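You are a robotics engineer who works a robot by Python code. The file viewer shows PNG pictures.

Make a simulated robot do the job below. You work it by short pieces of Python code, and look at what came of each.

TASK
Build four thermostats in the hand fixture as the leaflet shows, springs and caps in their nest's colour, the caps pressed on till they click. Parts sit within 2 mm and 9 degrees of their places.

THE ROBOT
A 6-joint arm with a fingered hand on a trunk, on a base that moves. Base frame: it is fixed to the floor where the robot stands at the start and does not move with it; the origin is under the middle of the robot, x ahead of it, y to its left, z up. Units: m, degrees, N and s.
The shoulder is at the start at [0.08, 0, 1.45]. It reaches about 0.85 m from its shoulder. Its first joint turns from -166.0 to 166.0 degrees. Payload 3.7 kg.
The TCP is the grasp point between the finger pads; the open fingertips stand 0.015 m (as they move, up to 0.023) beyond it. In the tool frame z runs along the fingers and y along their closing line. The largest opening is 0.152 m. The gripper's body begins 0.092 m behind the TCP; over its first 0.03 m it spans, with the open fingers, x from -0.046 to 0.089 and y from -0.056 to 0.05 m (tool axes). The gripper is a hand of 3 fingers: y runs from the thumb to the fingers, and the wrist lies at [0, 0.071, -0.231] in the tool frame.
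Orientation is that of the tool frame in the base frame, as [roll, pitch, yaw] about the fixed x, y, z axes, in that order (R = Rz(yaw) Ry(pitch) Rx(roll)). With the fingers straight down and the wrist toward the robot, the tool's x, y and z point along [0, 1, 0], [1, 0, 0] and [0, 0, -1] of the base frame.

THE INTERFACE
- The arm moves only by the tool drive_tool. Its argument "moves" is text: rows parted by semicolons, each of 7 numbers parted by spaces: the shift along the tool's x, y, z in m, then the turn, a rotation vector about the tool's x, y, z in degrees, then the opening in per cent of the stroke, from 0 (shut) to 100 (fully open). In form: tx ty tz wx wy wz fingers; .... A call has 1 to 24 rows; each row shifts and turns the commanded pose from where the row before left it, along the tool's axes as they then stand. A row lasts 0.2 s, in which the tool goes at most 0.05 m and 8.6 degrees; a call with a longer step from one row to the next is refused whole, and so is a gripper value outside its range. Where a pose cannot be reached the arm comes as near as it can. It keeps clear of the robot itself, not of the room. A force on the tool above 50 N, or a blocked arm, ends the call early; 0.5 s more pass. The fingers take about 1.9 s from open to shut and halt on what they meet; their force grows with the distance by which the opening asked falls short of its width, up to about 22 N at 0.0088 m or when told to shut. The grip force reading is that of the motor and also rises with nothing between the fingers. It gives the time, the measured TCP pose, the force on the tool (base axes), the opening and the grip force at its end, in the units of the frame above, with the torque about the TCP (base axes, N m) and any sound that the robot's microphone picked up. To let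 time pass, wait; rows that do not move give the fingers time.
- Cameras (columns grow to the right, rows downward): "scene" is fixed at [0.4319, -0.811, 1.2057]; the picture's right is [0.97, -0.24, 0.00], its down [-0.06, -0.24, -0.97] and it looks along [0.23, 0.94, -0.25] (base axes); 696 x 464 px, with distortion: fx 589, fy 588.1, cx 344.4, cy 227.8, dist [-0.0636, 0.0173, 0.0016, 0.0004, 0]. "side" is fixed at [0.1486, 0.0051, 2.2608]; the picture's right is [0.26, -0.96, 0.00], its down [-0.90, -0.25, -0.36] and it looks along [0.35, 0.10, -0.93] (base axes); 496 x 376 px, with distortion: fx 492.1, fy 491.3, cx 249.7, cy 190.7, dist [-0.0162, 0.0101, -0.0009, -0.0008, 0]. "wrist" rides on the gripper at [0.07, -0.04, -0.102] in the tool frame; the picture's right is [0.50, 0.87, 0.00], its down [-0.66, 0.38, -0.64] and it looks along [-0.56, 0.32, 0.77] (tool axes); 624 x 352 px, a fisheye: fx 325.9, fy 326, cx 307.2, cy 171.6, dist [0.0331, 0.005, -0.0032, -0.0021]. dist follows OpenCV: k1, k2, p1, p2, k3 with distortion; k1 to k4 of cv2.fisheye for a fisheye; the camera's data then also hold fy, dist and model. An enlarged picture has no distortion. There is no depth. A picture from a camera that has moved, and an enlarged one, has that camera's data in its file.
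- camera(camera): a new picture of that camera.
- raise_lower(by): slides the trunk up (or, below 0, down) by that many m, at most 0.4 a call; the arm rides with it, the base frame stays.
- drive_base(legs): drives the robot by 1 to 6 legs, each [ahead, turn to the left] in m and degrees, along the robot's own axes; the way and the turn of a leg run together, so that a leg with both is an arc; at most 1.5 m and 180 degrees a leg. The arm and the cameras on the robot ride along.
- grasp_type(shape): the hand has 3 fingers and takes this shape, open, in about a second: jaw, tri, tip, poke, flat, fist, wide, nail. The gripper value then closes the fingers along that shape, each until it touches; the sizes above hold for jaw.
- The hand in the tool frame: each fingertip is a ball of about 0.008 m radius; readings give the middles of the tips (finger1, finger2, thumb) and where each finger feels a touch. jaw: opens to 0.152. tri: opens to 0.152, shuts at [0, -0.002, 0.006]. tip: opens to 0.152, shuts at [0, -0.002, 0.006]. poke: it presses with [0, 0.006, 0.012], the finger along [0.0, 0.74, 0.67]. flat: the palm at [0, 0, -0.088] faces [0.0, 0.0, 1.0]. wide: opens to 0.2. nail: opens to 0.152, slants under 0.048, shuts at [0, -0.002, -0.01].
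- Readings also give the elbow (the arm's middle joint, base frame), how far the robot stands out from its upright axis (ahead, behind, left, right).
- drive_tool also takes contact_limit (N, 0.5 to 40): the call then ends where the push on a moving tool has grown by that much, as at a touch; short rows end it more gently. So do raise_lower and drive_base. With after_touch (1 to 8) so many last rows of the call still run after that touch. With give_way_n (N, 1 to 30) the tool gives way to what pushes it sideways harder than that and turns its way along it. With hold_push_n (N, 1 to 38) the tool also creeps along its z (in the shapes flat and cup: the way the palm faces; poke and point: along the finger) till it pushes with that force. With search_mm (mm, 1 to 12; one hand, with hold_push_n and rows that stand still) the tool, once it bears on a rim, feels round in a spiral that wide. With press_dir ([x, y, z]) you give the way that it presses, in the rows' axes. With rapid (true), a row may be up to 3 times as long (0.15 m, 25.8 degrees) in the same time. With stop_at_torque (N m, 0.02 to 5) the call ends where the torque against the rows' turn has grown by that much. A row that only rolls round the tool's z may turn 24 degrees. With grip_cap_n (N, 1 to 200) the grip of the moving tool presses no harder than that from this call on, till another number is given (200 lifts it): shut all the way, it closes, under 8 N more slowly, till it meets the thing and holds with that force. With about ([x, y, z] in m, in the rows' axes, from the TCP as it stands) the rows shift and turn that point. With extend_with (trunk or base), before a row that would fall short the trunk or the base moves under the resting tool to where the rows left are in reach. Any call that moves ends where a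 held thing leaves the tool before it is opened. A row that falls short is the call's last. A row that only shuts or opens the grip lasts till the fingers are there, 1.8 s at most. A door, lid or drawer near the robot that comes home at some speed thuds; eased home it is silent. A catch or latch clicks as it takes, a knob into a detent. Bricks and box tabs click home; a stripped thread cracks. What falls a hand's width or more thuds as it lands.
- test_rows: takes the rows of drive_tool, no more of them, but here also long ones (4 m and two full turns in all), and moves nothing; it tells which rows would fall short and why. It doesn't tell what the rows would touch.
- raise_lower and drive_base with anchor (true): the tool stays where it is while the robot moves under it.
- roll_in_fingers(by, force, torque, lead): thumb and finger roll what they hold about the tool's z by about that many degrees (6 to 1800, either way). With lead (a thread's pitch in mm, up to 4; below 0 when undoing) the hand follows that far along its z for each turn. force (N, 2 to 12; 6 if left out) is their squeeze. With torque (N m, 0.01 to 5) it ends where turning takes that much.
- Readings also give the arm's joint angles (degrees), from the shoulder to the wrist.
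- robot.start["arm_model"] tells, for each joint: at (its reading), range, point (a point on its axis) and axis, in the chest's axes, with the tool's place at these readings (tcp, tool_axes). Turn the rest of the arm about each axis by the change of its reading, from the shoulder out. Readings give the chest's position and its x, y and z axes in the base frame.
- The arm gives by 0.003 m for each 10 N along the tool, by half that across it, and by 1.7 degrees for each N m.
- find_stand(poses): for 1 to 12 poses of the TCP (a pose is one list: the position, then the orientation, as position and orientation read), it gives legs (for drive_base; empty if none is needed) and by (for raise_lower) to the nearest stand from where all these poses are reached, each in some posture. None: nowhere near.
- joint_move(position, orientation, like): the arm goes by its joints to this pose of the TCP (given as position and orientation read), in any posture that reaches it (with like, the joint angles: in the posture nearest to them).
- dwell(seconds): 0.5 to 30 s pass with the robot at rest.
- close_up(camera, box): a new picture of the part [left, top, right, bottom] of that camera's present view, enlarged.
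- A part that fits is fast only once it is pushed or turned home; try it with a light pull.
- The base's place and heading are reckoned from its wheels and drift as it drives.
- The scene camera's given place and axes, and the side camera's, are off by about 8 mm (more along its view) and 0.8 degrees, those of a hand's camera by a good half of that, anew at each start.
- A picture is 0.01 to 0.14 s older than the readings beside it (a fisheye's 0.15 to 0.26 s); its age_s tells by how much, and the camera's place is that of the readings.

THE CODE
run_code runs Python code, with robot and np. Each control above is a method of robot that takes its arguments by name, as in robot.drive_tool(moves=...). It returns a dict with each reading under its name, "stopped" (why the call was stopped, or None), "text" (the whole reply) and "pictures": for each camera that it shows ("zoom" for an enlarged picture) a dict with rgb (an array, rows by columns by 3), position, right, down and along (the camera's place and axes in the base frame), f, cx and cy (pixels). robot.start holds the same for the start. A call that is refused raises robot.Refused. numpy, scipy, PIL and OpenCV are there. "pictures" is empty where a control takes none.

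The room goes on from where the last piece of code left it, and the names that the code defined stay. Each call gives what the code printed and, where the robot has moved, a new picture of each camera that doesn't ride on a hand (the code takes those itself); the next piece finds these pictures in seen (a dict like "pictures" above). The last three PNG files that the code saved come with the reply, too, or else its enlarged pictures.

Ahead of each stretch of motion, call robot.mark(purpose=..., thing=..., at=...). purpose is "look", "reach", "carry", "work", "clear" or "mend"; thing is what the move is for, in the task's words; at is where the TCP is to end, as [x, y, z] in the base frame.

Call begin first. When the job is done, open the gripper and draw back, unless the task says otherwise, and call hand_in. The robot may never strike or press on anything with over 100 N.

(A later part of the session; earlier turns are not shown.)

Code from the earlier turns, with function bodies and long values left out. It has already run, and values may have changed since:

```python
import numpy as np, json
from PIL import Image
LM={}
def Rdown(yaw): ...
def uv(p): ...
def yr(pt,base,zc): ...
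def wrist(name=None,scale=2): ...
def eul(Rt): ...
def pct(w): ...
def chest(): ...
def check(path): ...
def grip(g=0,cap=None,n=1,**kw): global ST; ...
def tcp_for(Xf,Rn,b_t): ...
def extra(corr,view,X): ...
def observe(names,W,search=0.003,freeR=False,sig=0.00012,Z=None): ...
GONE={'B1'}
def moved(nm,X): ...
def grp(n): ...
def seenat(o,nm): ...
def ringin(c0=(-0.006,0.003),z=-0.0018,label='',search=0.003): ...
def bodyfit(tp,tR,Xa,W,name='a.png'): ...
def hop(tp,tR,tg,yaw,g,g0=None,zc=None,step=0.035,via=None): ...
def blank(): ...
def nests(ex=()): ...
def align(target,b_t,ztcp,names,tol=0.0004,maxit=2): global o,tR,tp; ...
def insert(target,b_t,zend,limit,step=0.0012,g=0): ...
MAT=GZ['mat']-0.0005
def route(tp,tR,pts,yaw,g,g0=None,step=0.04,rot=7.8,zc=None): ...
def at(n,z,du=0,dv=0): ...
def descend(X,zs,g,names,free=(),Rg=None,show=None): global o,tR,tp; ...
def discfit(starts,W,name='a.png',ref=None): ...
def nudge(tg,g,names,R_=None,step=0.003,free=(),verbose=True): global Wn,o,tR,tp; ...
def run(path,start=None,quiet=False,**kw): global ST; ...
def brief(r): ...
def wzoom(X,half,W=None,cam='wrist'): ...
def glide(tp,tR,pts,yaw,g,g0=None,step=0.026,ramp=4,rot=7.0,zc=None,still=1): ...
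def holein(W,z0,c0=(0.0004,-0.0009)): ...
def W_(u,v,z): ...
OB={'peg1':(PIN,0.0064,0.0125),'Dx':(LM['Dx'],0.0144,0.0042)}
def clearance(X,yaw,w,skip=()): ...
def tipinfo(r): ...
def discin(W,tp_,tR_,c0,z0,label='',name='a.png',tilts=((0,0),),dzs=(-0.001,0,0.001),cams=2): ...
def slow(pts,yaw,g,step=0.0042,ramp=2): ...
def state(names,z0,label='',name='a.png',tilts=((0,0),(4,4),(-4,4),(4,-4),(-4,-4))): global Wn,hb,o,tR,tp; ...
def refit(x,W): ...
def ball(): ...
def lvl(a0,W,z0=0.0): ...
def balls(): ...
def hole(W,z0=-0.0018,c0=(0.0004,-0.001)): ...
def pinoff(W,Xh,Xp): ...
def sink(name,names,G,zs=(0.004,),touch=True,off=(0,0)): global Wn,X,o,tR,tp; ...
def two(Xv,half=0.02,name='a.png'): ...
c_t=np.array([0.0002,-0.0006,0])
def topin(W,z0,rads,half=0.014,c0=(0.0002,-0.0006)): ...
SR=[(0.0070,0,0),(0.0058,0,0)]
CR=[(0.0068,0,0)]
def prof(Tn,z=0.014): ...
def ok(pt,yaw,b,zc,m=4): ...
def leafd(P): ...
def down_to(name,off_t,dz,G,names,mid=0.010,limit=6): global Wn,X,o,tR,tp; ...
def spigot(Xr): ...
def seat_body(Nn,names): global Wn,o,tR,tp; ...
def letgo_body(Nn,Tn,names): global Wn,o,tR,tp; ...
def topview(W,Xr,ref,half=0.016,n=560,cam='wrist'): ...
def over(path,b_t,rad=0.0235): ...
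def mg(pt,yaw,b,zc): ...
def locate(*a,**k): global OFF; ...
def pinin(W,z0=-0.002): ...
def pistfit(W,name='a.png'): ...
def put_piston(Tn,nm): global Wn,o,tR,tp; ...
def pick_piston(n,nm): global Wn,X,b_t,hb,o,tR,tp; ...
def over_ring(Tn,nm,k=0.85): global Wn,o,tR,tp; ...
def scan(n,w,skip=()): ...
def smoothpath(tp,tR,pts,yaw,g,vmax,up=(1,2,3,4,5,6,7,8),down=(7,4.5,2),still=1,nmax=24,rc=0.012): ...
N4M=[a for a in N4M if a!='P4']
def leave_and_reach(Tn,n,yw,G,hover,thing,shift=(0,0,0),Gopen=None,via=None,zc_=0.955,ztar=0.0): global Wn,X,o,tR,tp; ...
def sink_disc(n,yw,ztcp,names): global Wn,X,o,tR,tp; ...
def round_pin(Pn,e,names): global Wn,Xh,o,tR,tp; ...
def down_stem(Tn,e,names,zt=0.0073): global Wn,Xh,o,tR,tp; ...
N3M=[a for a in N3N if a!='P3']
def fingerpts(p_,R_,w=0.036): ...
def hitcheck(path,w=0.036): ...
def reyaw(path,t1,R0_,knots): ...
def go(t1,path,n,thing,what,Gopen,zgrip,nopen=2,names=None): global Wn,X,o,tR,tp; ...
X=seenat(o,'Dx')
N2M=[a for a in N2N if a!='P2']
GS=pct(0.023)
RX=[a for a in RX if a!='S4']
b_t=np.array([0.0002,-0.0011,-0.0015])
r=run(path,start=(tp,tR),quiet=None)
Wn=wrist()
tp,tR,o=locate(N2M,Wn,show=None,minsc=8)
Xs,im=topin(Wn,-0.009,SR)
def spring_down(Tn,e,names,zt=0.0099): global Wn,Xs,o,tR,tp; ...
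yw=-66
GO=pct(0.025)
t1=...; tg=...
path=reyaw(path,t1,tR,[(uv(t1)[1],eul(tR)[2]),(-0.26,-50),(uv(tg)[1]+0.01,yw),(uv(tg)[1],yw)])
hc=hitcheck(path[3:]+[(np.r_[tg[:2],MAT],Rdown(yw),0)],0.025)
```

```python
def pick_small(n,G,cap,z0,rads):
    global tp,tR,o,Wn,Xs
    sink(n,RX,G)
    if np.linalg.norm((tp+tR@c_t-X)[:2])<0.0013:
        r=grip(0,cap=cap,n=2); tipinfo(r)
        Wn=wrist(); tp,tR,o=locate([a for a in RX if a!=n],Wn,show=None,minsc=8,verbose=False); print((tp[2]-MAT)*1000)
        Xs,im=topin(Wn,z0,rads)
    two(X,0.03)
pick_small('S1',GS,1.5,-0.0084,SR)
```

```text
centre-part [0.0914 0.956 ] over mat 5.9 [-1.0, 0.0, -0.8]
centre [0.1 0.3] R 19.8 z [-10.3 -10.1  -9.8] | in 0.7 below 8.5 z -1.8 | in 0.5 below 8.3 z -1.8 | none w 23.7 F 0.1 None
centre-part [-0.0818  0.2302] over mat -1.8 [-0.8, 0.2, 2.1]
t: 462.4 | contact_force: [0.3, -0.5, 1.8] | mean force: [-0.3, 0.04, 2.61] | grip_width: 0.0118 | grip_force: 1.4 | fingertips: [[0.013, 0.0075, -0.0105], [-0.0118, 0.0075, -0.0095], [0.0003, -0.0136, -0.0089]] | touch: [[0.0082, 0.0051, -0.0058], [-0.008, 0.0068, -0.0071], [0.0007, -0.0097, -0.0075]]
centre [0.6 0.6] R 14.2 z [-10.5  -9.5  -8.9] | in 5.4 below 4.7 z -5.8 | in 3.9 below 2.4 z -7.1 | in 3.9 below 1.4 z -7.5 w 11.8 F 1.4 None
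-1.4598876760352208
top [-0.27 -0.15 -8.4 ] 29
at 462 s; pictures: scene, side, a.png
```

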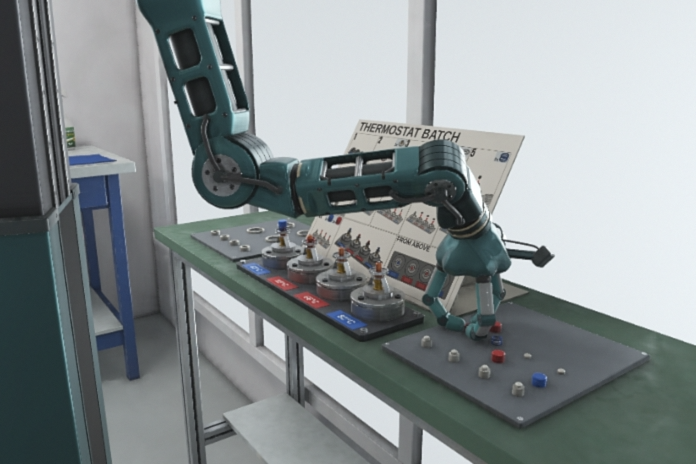

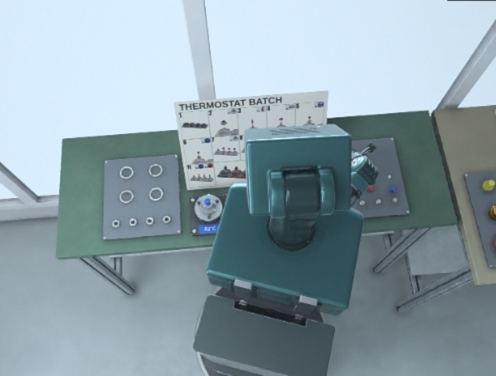

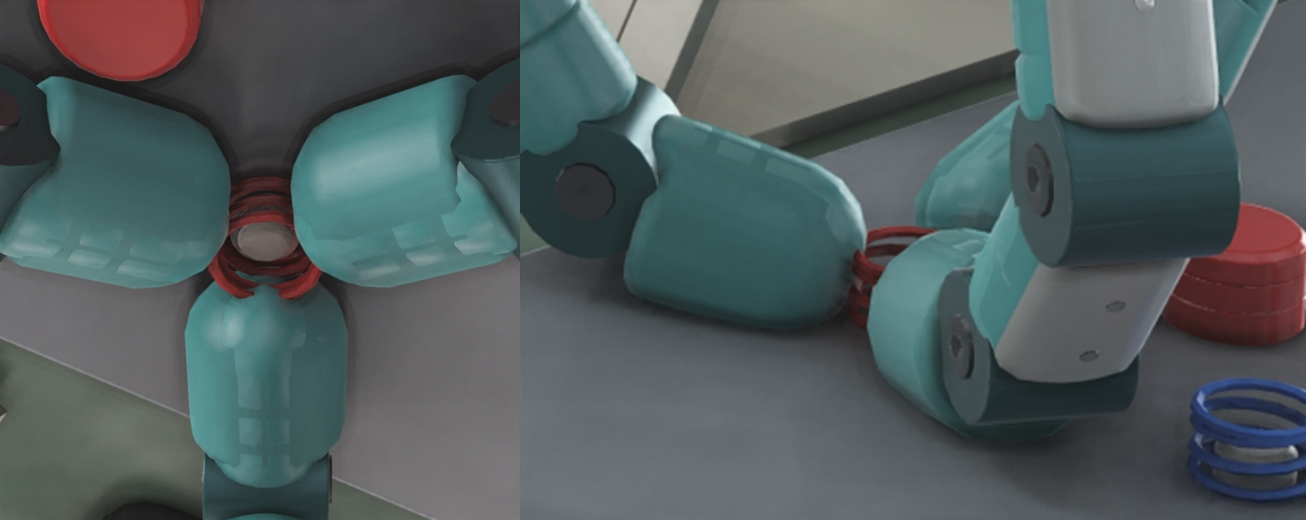

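```python
GONE.add('S1'); OB['pegS1']=(LM['S1'],0.0043,0.0033); OB.pop('S1'); RX=[a for a in RX if a!='S1']
robot.mark(purpose='carry',thing='red spring to nest 3',at=[float(x) for x in LM['T3']+[0,0,0.01]])
b_t=np.array([0.0002,-0.0008,-0.0016]); yw=-38
tg=LM['P3']+[0,0,0.004]-Rdown(yw)@b_t
path,bad=smoothpath(tp,tR,[tp+[0,0,0.028],W_(0.668,-0.35,0.928),W_(0.648,-0.305,0.951),W_(0.642,-0.22,0.951),np.r_[tg[:2],0.946]+[0.002,-0.006,0],tg],yw,0,20,up=(1,2,4,7,11,16),down=(15,9,4,1.5),still=1,rc=0.016)
path=reyaw(path,tp,tR,[(-0.385,eul(tR)[2]),(-0.375,eul(tR)[2]),(-0.17,yw),(-0.16,yw)]); hc=hitcheck(path,0.012); print(hc,len(path))
assert not check(path) and len(path)<=24 and hc['leaf']>12 and hc['pist4']>8
r=run(path,start=(tp,tR),quiet=None); tipinfo(r)
Wn=wrist(); tp,tR,o=locate(N3M,Wn,show=None,minsc=8)
Xs,im=topin(Wn,-0.009,SR); two(LM['P3']+[0,0,0.002],0.016); print('spring-pin',(tp+tR@b_t-LM['P3'])*1000)
```

```text
rows 22 L 289 vmax 19.9 []
margin 12 max turn 2.7 []
{'leaf': 27, 'pist3': 5, 'pist4': 12, 'disc3': 15, 'disc4': 25} 22
centre [-0.6 -0.6] R 14.5 z [-11.3 -10.9 -10.4] | in 7.1 below 0.9 z -10.4 | in 7.8 below 1.1 z -9.8 | in 8.8 below 0.1 z -10.3 w 14.3 F 1.8 None
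tool [0.6577 0.0708 0.9387] [179.94  -0.27 -38.18] vs reading [-0.2  2.6 -0.9] resid {'n2a': (-0.1, 0.0), 'n3b': (0.0, 0.0), 'n3c': (-0.1, -0.0), 'n4a': (-0.2, 0.0), 'n4c': (0.1, -0.0), 'FRn': (0.1, 0.1), 'mRnl': (-0.0, -0.0), 'H3': (0.1, -0.0)}
top [-0.54 -0.77 -9.  ] 41
spring-pin [ 0.179  -0.8001  1.9943]
at 467 s; pictures: scene, side, a.png
```

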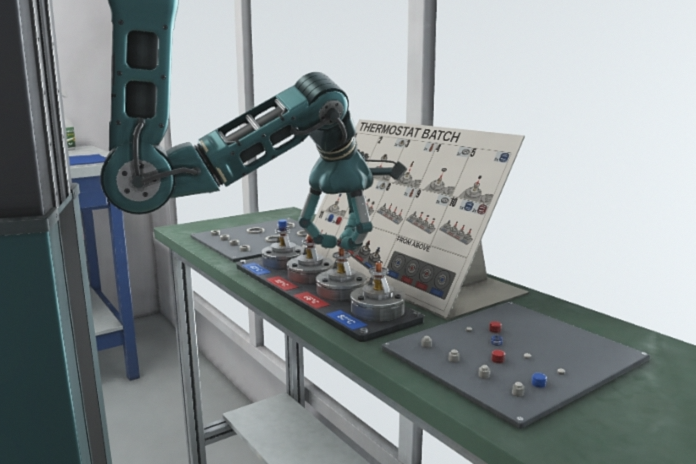

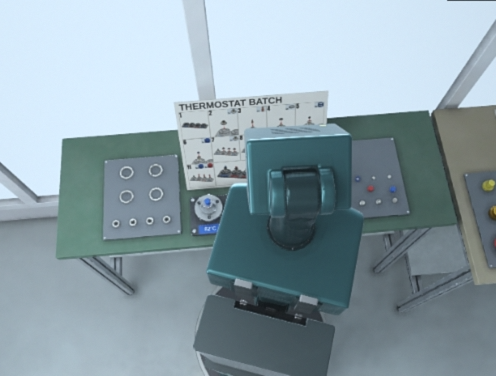

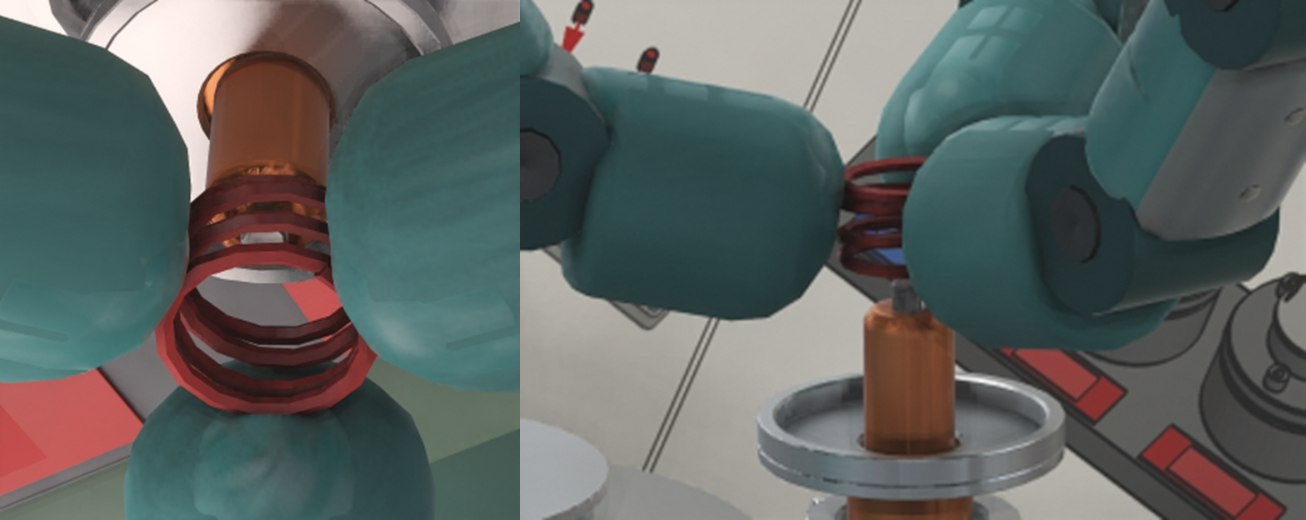

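```python
def spring_down(Tn,e,names,zt=0.0099):
    global tp,tR,o,Wn,Xs
    D_=tp[2]-(LM[Tn][2]+zt)
    r=run([(tp+e-[0,0,D_*f],tR,0) for f in (0.06,0.18,0.35,0.55,0.75,0.92,1,1)],start=(tp,tR),quiet=None,contact_limit=2.5); tipinfo(r); print(r['contact_force'])
    Wn=wrist(); tp,tR,o=locate(names,Wn,show=None,minsc=8)
    two(LM[Tn]+[0,0,0.014],0.018); print('spring-ring',(tp+tR@b_t-LM[Tn])*1000)
spring_down('T3',np.array([-0.0002,0.0002,0]),N3M)
```

```text
centre [-0.6 -0.6] R 14.5 z [-11.3 -10.9 -10.4] | in 7.8 below 1.6 z -9.7 | in 8.1 below 0.6 z -10.3 | in 7.7 below 0.5 z -9.9 w 14.4 F 1.7 None
[0.1, 0.2, 0.0]
tool [0.6569 0.0701 0.9255] [-179.97   -0.28  -38.21] vs reading [-0.4  2.2  0.3] resid {'n1c': (0.1, -0.0), 'n2a': (-0.1, 0.1), 'n3b': (-0.0, 0.0), 'n3c': (0.1, -0.1), 'n4a': (-0.2, 0.0), 'n4c': (-0.0, -0.0), 'FRn': (0.1, 0.0), 'mRnl': (0.0, -0.0), 'H3': (-0.1, 0.0)}
spring-ring [-0.5901 -1.4913 12.2149]
at 469 s; pictures: scene, side, a.png
```

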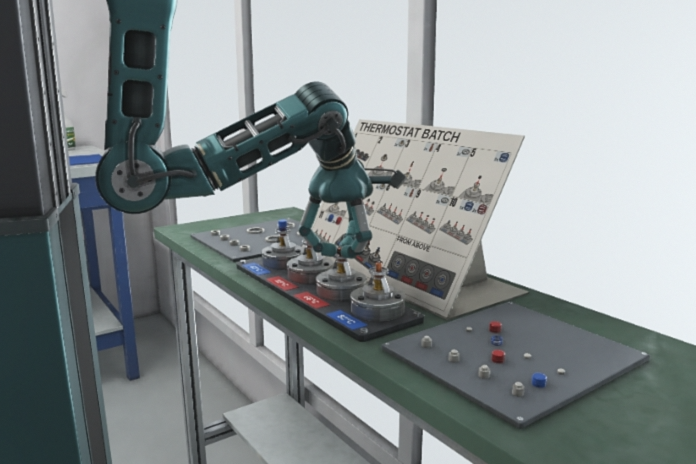

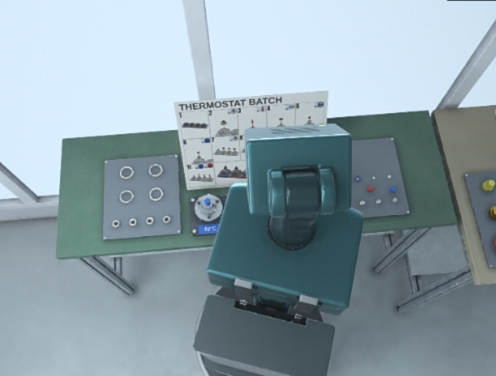

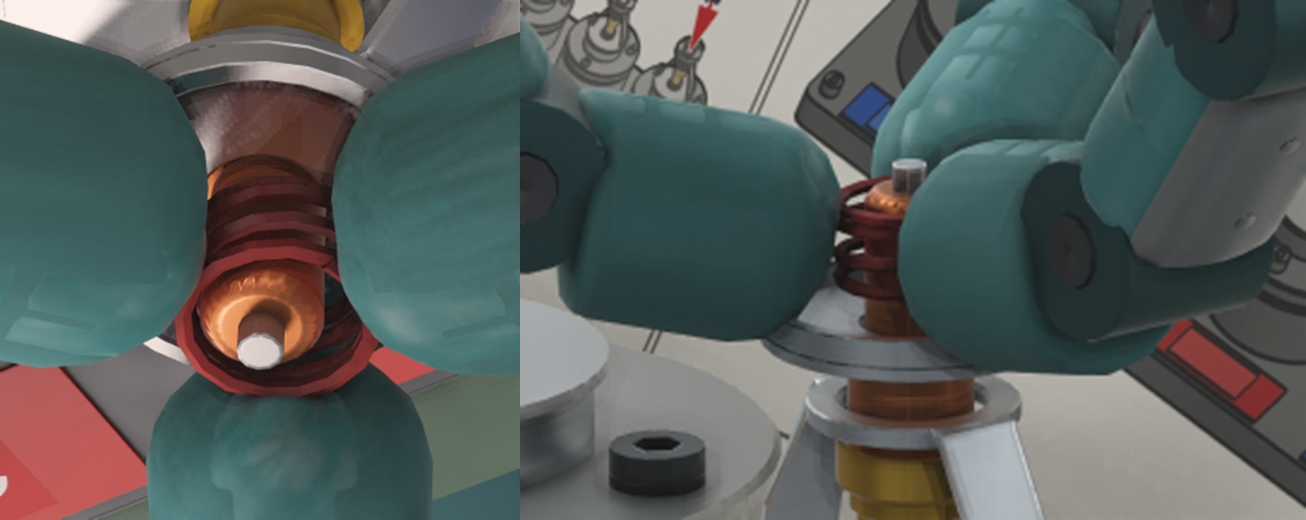

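```python
yw=-61
t1,path,bad,tg=leave_and_reach('T3','S2',yw,GS,0.0165,'spring',shift=(0.0001,0.0008,-0.0007),via=[W_(0.642,-0.28,0.955),W_(0.67,-0.38,0.94)])
path=[(p_,R_,GO if i<4 else GS) for i,(p_,R_,g_) in enumerate(path)]
path=reyaw(path,t1,tR,[(uv(t1)[1],eul(tR)[2]),(-0.27,-50),(uv(tg)[1]+0.01,yw),(uv(tg)[1],yw)]); hc=hitcheck(path[3:]+[(np.r_[tg[:2],MAT],Rdown(yw),0)],0.025); print(hc,len(path))
print([(y,round(clearance(LM['S2'],y,0.023,('S2',))[0]*1000,1)) for y in range(-64,-57)])
assert not check(path) and len(path)<=24 and min(hc.values())>10
run([(t1,tR,0)],start=(tp,tR),quiet=None); tp=t1
go(t1,path,'S2','blue spring','spring in nest 3',GO,MAT-0.001)
Image.fromarray(prof('T3')).save('b.png'); two(X,0.05,'c.png')
```

```text
rows 19 L 345 vmax 36.3 []
margin 12 [('pist3', -10), ('pist4', 14), ('disc3', 3), ('disc4', 28), ('nest2', 35), ('nest3', 35), ('nest4', 35)] leaf 0.041
[[0.0, -0.0, 4.0], [0.0, -0.0, 12.0], [0.0, -0.0, 24.0], [4.0, -11.0, 30.0], [12.0, -31.0, 30.0]]
margin 12 max turn 3.5 []
{'pist3': 19, 'pist4': 17, 'disc3': 30, 'disc4': 29} 19
[(-64, np.float64(0.3)), (-63, np.float64(1.1)), (-62, np.float64(1.9)), (-61, np.float64(2.6)), (-60, np.float64(2.8)), (-59, np.float64(1.9)), (-58, np.float64(1.1))]
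centre [ 0.4 -0.3] R 20.9 z [ -9.9 -10.2 -10.4] w 24.3 F 0.1 None
[-0.1, 0.2, -0.5] [179.9, 0.1, -60.8]
tool [ 0.8113 -0.1589  0.8735] [179.8    0.14 -60.68] vs reading [-1.1  3.8 -0.4] resid {'S2': (0.3, 0.0), 'CB2': (-0.8, -0.5), 'mRnl': (0.3, -0.1), 'mRfl': (-0.0, 0.0), 'FRf': (0.0, 0.0), 'FRn': (-0.0, -0.0), 'n4b': (0.1, 0.1), 'G1': (-0.2, 0.1), 'G2': (0.0, -0.0), 'G4': (0.0, 0.0)}
part in tool [1.0429 1.4375 7.8705] True over mat 15.435650521669286
at 475 s; pictures: scene, side, a.png, b.png, c.png
```

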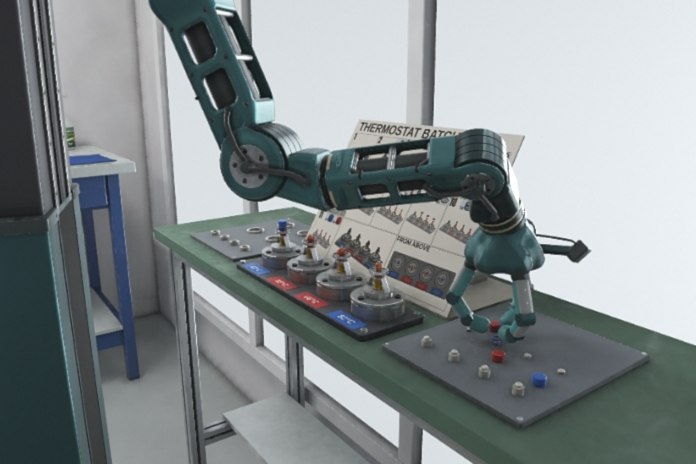

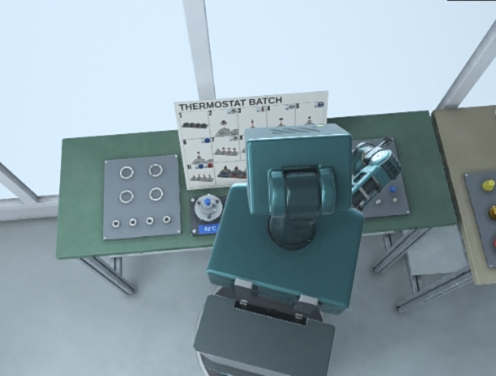

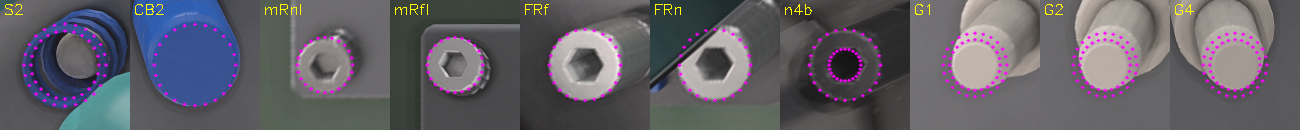

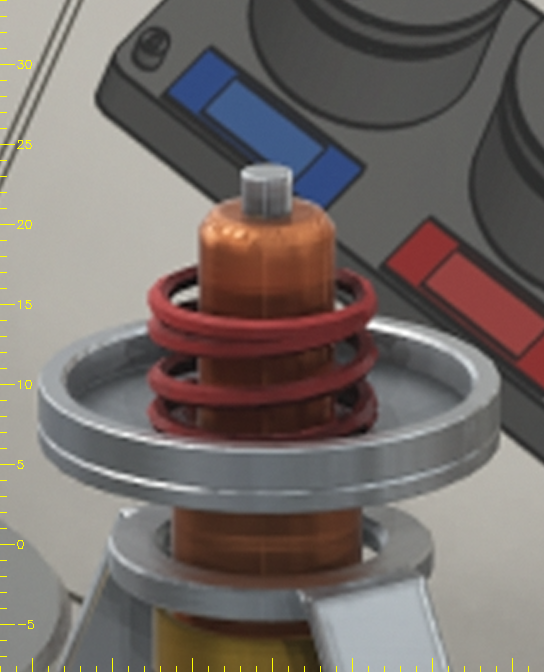

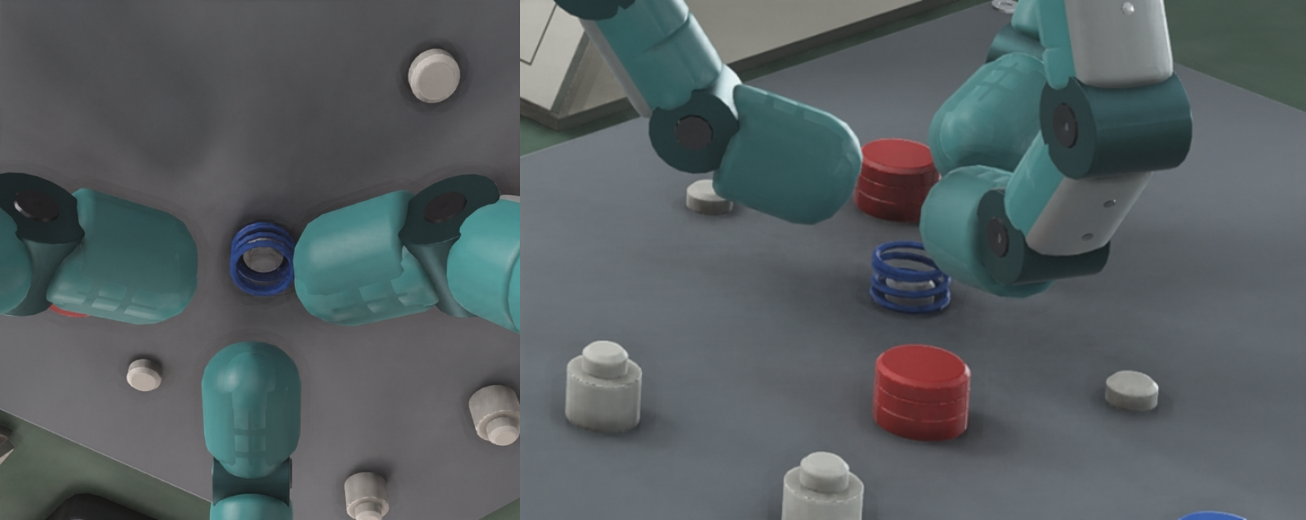

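```python
pick_small('S2',GS,1.5,-0.0084,SR)
```

```text
centre-part [-0.4045  0.4094] over mat 4.5 [0.3, 0.2, -0.6]
centre [ 0.5 -0.4] R 20.2 z [ -9.2  -9.8 -10. ] w 23.1 F 0.0 None
centre-part [-1.0559  1.1175] over mat -1.7 [0.2, 0.8, -0.1]
at 477 s; pictures: scene, side, a.png
```

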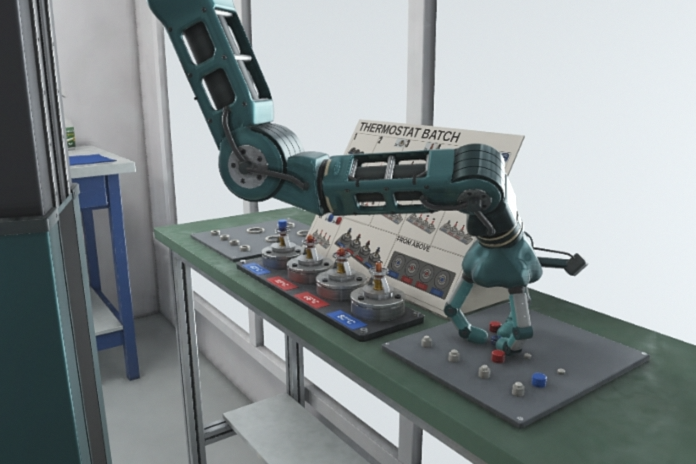

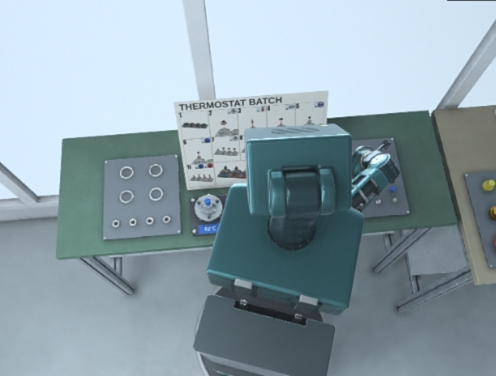

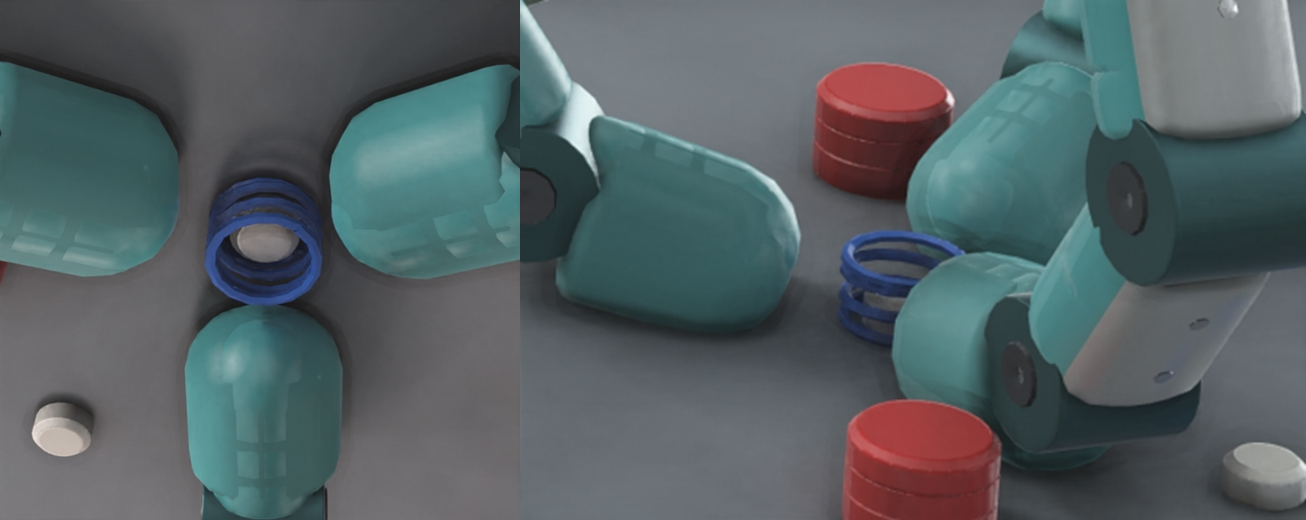

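```python
e=np.r_[(X-tR@c_t-tp)[:2]*0.65,0.0002]
r=run([(tp+e,tR,pct(0.02)),(tp+e,tR,0),(tp+e,tR,0)],start=(tp,tR),quiet=None,grip_cap_n=1.5); tipinfo(r)
Wn=wrist(); tp,tR,o=locate([a for a in RX if a!='S2'],Wn,show=None,minsc=8,verbose=False); print((tp[2]-MAT)*1000)
Xs,im=topin(Wn,-0.0088,SR); two(X,0.03)
```

```text
centre [-0.2 -0.7] R 14.3 z [-10.  -10.5  -9.7] | in 5.6 below 1.1 z -8.9 | in 6.5 below 2.8 z -7.7 | in 7.4 below 0.3 z -9.4 w 12.2 F 2.0 None
-0.9234051278219635
top [ 1.27 -1.01 -8.8 ] 28
at 478 s; pictures: scene, side, a.png
```

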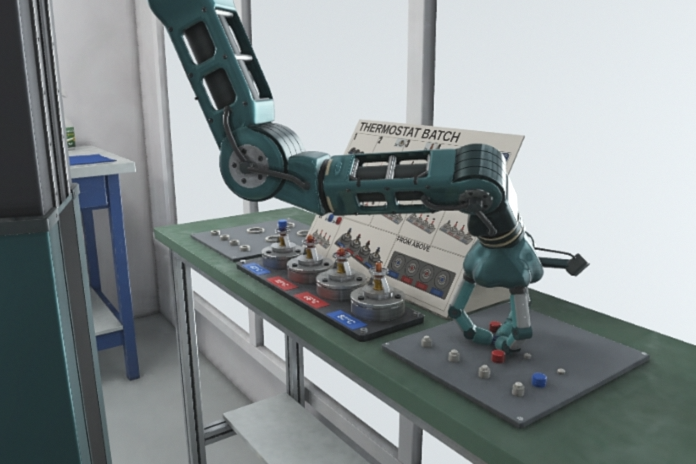

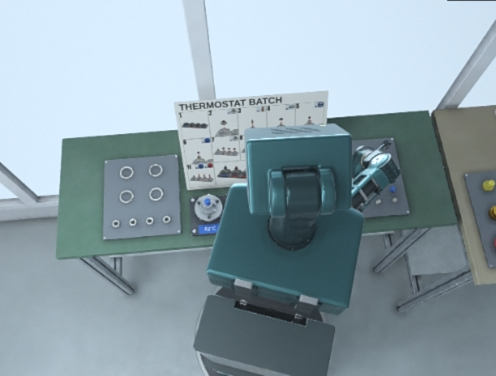

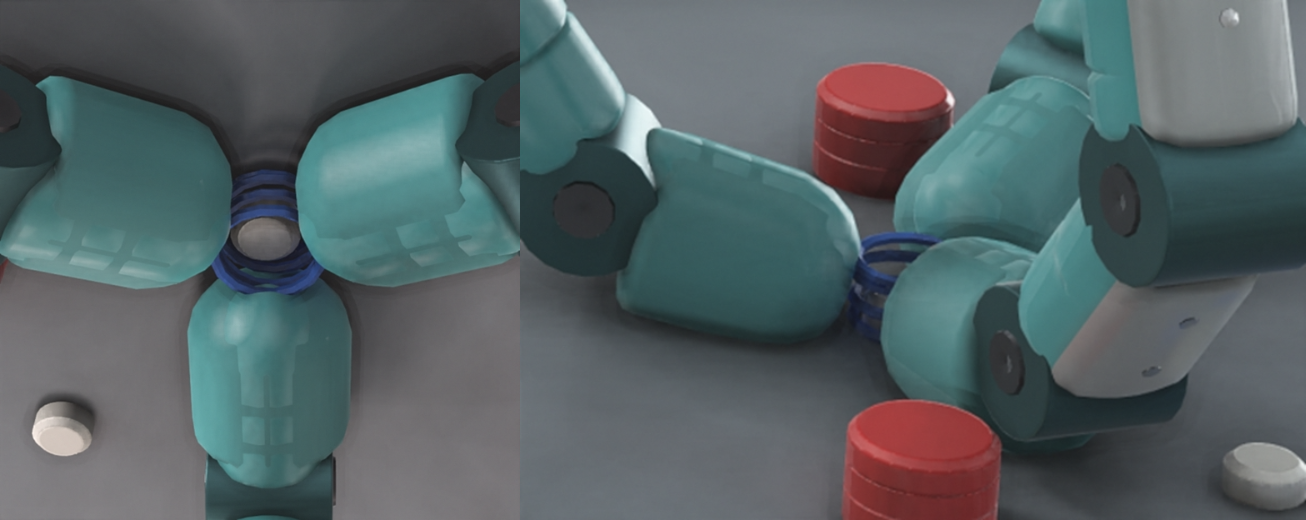

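```python
GONE.add('S2'); OB['pegS2']=(LM['S2'],0.0043,0.0033); OB.pop('S2'); RX=[a for a in RX if a!='S2']
robot.mark(purpose='carry',thing='blue spring to nest 4',at=[float(x) for x in LM['T4']+[0,0,0.01]])
b_t=np.array([0.0001,-0.0009,-0.0016]); yw=-44
tg=LM['P4']+[0,0,0.0045]-Rdown(yw)@b_t
path,bad=smoothpath(tp,tR,[tp+[0,0,0.028],W_(0.672,-0.37,0.928),W_(0.648,-0.305,0.950),np.r_[tg[:2],0.947]+[0.002,-0.006,0],tg],yw,0,19,up=(1,2,4,7,11,16),down=(15,9,4,1.5),still=2,rc=0.016)
hc=hitcheck(path,0.012); print(hc,len(path),min(mg(p_,eul(R_)[2],*chest())[0] for p_,R_,g_ in path))
assert not check(path) and len(path)<=24 and hc.get('leaf',99)>12 and hc['pist4']>3
r=run(path,start=(tp,tR),quiet=None); tipinfo(r)
Wn=wrist(); tp,tR,o=locate(N4M,Wn,show=None,minsc=8)
Xs,im=topin(Wn,-0.009,SR); two(LM['P4']+[0,0,0.002],0.016); print('spring-pin',(tp+tR@b_t-LM['P4'])*1000)
```

```text
rows 21 L 231 vmax 18.2 []
{'pist4': 5, 'disc4': 16} 21 12
centre [-0.2 -0.7] R 14.3 z [-10.  -10.5  -9.7] | in 7.4 below -0.5 z -10.5 | in 7.7 below 0.5 z -10.0 | in 6.9 below 0.3 z -9.4 w 12.9 F 1.1 None
tool [ 0.6915 -0.0178  0.94  ] [-179.67    0.1   -44.32] vs reading [-1.   1.9  0.7] resid {'n2a': (0.0, 0.0), 'n3a': (0.0, -0.1), 'n4b': (0.0, -0.0), 'n4c': (-0.1, 0.1), 'FRn': (0.2, -0.0), 'mRnl': (-0.1, -0.0)}
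top [ 0.98 -1.4  -9.  ] 34
spring-pin [ 0.5946 -0.636   3.3297]
at 482 s; pictures: scene, side, a.png
```

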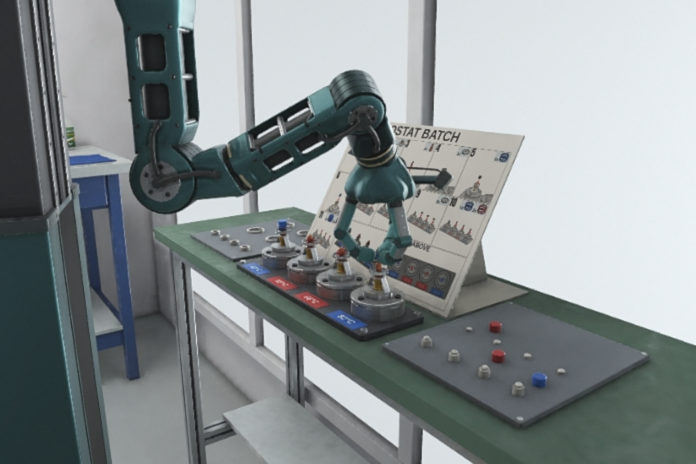

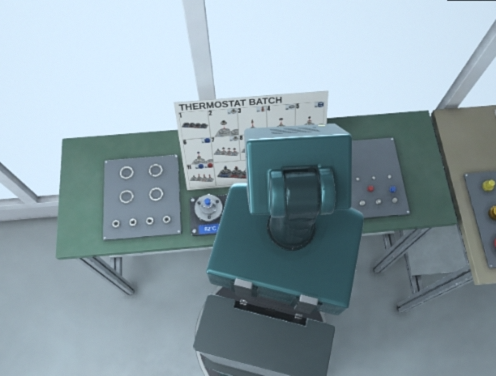

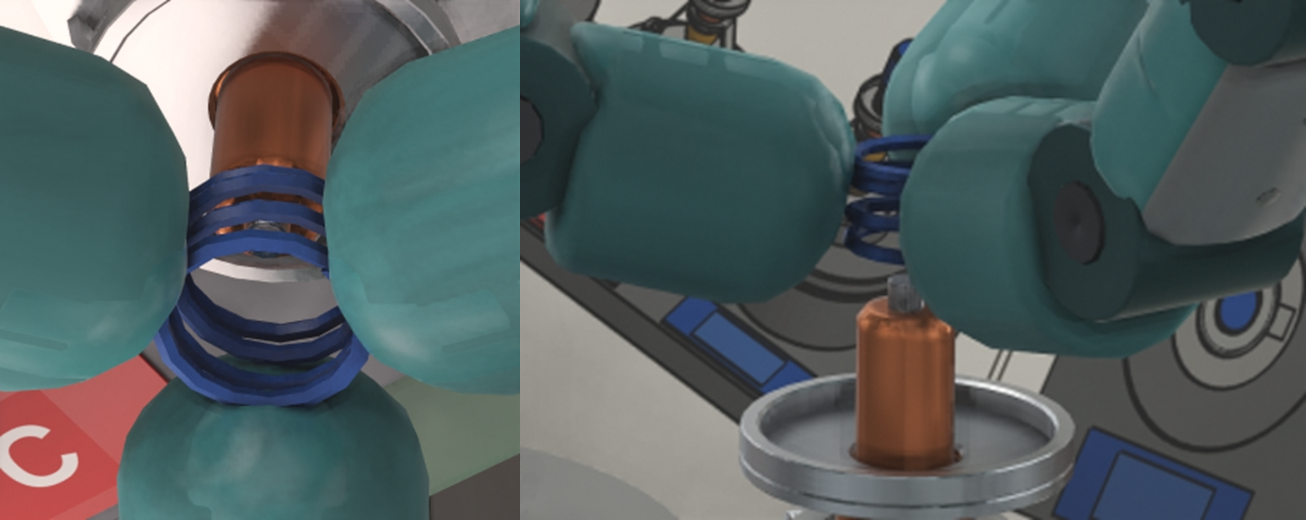

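```python
b_t=np.array([0.001,-0.0014,-0.0016])
spring_down('T4',np.array([-0.0013,0.0003,0]),N4M)
```

```text
centre [-0.2 -0.7] R 14.3 z [-10.  -10.5  -9.7] | in 7.5 below 0.7 z -9.3 | in 6.7 below 0.8 z -9.7 | in 6.6 below 0.7 z -9.0 w 12.9 F 1.2 None
[0.8, 0.6, -0.3]
tool [ 0.6901 -0.0177  0.9258] [-179.91   -0.22  -44.39] vs reading [-1.2  3.1  0.8] resid {'n3a': (-0.0, -0.0), 'n3c': (-2.8, 0.1), 'n4b': (-0.0, -0.0), 'n4c': (0.1, 0.2), 'mRnl': (-0.0, 0.0)}
spring-ring [ 0.2405 -0.7374 12.4967]
at 484 s; pictures: scene, side, a.png
```

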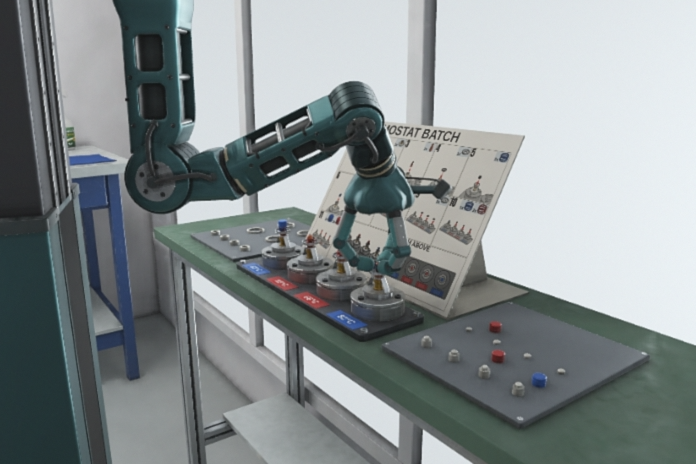

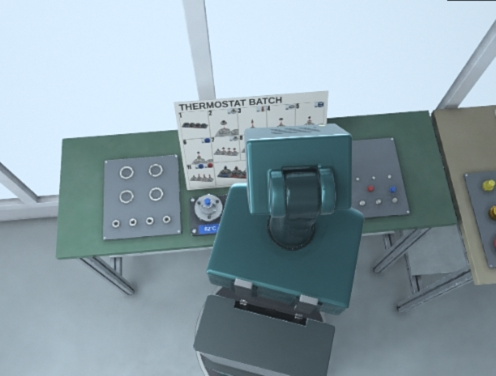

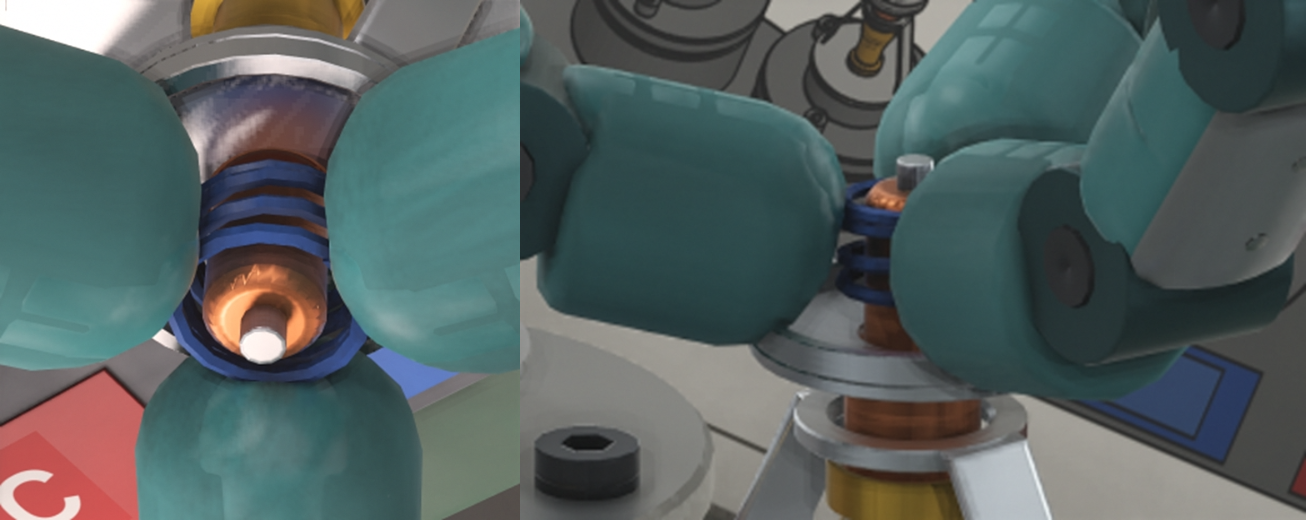

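```python
b,zc=chest()
for n in ('CR1','CR2','CB2'):
    rg=yr(np.r_[LM[n][:2],MAT],b,zc); L=[(y,round(float(clearance(LM[n],y,0.025,(n,))[0])*1000,1),clearance(LM[n],y,0.025,(n,))[1]) for y in range(rg[0],rg[1]+1,3)]
    print(n,rg,[l for l in L if l[1]>0])
blank()
```

```text
CR1 (-95, 20) [(-20, 0.4, 'pegS1'), (-17, 2.1, 'pegS1'), (-14, 3.8, 'pegS1'), (-11, 5.4, 'pegS1'), (-8, 7.0, 'pegS1'), (-5, 8.5, 'pegS1'), (-2, 9.9, 'pegS1'), (1, 8.2, 'pegS2'), (4, 6.4, 'pegS2'), (7, 4.5, 'pegS2'), (10, 2.5, 'pegS2'), (13, 0.5, 'pegS2')]
CR2 (-110, 0) [(-71, 1.1, 'pegS3'), (-68, 3.0, 'pegS3'), (-65, 0.6, 'peg2')]
CB2 (-115, -10) [(-97, 1.0, 'CR2'), (-94, 2.6, 'CR2'), (-91, 1.7, 'pegS4'), (-46, 2.0, 'pegS4'), (-43, 2.5, 'peg4'), (-40, 0.8, 'peg4')]
at 484 s; pictures: a.png
```

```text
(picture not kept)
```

```python
yw=-70
t1,path,bad,tg=leave_and_reach('T4','CR2',yw,GO,0.019,'cap',shift=(0,0.0003,-0.0008),via=[W_(0.645,-0.31,0.953)])
path=reyaw(path,t1,tR,[(uv(t1)[1],eul(tR)[2]),(uv(tg)[1]+0.01,yw),(uv(tg)[1],yw)]); hc=hitcheck(path[3:]+[(np.r_[tg[:2],MAT],Rdown(yw),0)],0.025); print(hc,len(path))
assert not check(path) and len(path)<=24 and min(hc.values())>10
go(t1,path,'CR2','red cap','spring in nest 4',GO,MAT-0.001)
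Image.fromarray(prof('T4')).save('b.png'); two(X,0.05,'c.png')
```

```text
rows 17 L 266 vmax 35.5 []
margin 12 [('pist4', -10), ('disc4', 4), ('nest3', 35), ('nest4', 35)] leaf 0.049
[[0.0, 0.0, 4.0], [0.0, 0.0, 12.0], [0.0, -0.0, 23.0], [5.0, -10.0, 30.0], [14.0, -29.0, 29.0]]
margin 12 max turn 4.3 []
{'pist4': 19, 'disc4': 29} 17
centre [-0.1 -0.5] R 21.1 z [-11.1 -10.2  -9.7] w 24.3 F 0.0 None
[-0.2, 0.5, -0.3] [-179.9, -0.1, -69.5]
tool [ 0.7888 -0.2032  0.8773] [179.92  -0.15 -69.31] vs reading [0.4 5.1 0.5] resid {'CR2': (-0.4, 0.7), 'CB2': (-1.2, 0.5), 'mRnl': (-0.1, -0.0), 'mRnr': (0.1, 0.0), 'FRf': (-0.0, -0.1), 'n4b': (0.1, -0.0), 'G2': (-0.2, 0.4), 'G4': (-0.0, 0.0)}
part in tool [-0.2221  0.784   9.166 ] True over mat 19.284639724622355
at 489 s; pictures: scene, side, a.png, b.png, c.png
```

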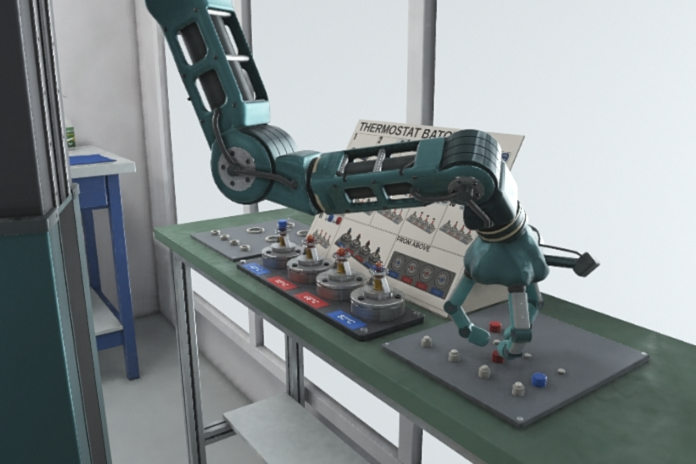

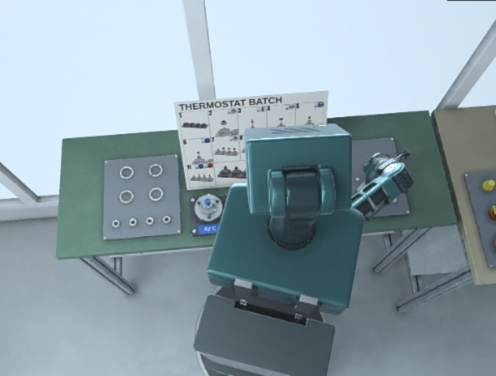

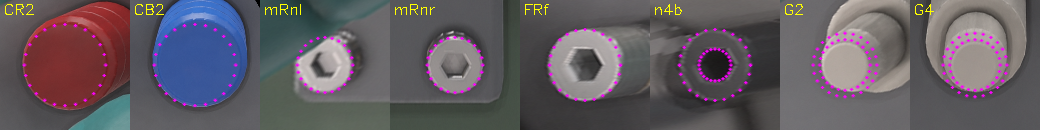

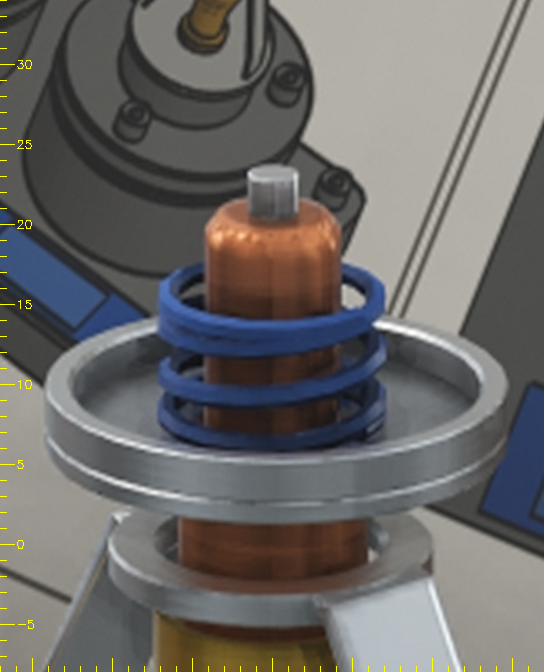

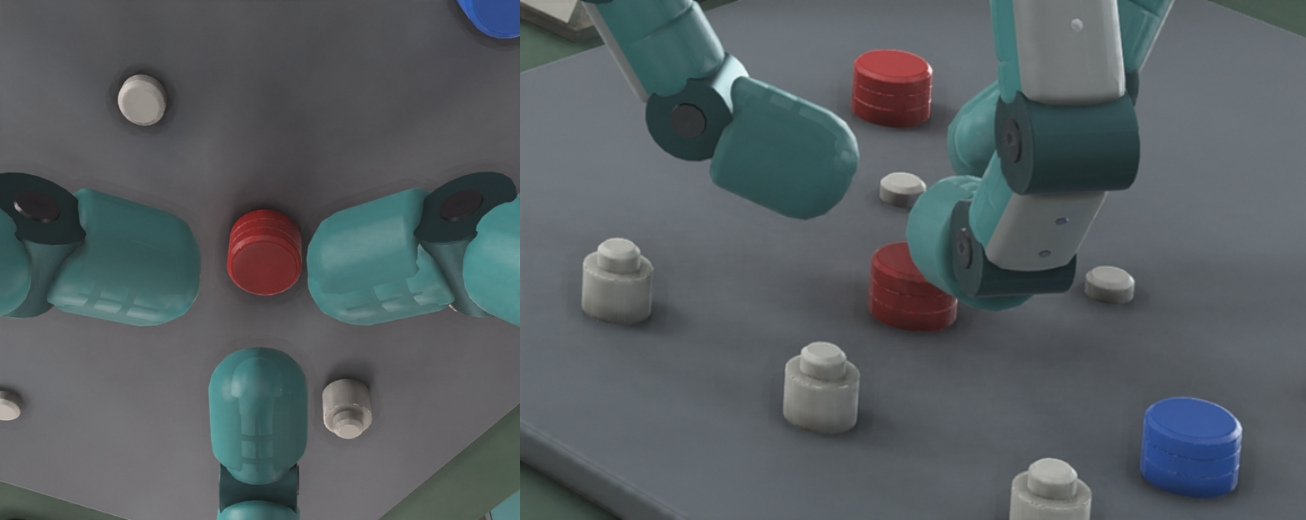

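```python
pick_small('CR2',GO,2,-0.0115,CR)
```

```text
centre-part [0.3015 2.079 ] over mat 4.5 [0.0, -0.8, 0.1]
centre [-0.1 -0.5] R 21.1 z [-11.1 -10.2  -9.7] | in 0.4 below 9.5 z -1.6 | in 0.8 below 7.7 z -2.5 | none w 24.5 F 0.0 None
centre-part [-0.2594  0.4461] over mat -1.2 [-0.1, 0.5, -0.1]
t: 492.2 | contact_force: [0.0, 0.7, 2.2] | mean force: [-0.08, 0.16, 2.07] | grip_width: 0.0143 | grip_force: 2.4 | fingertips: [[0.013, 0.007, -0.0103], [-0.013, 0.0073, -0.01], [-0.0001, -0.0149, -0.0098]] | touch: [[0.0077, 0.0061, -0.0068], [-0.0095, 0.0044, -0.0069], [0.0002, -0.0082, -0.0099]]
centre [-0.1 -0. ] R 14.9 z [-10.3 -10.   -9.8] | in 5.4 below 3.5 z -6.8 | in 4.5 below 3.1 z -6.9 | in 6.7 below -0.1 z -9.9 w 14.3 F 2.4 None
-0.8979746989702386
top [  0.41  -0.54 -11.5 ] 18
at 492 s; pictures: scene, side, a.png
```

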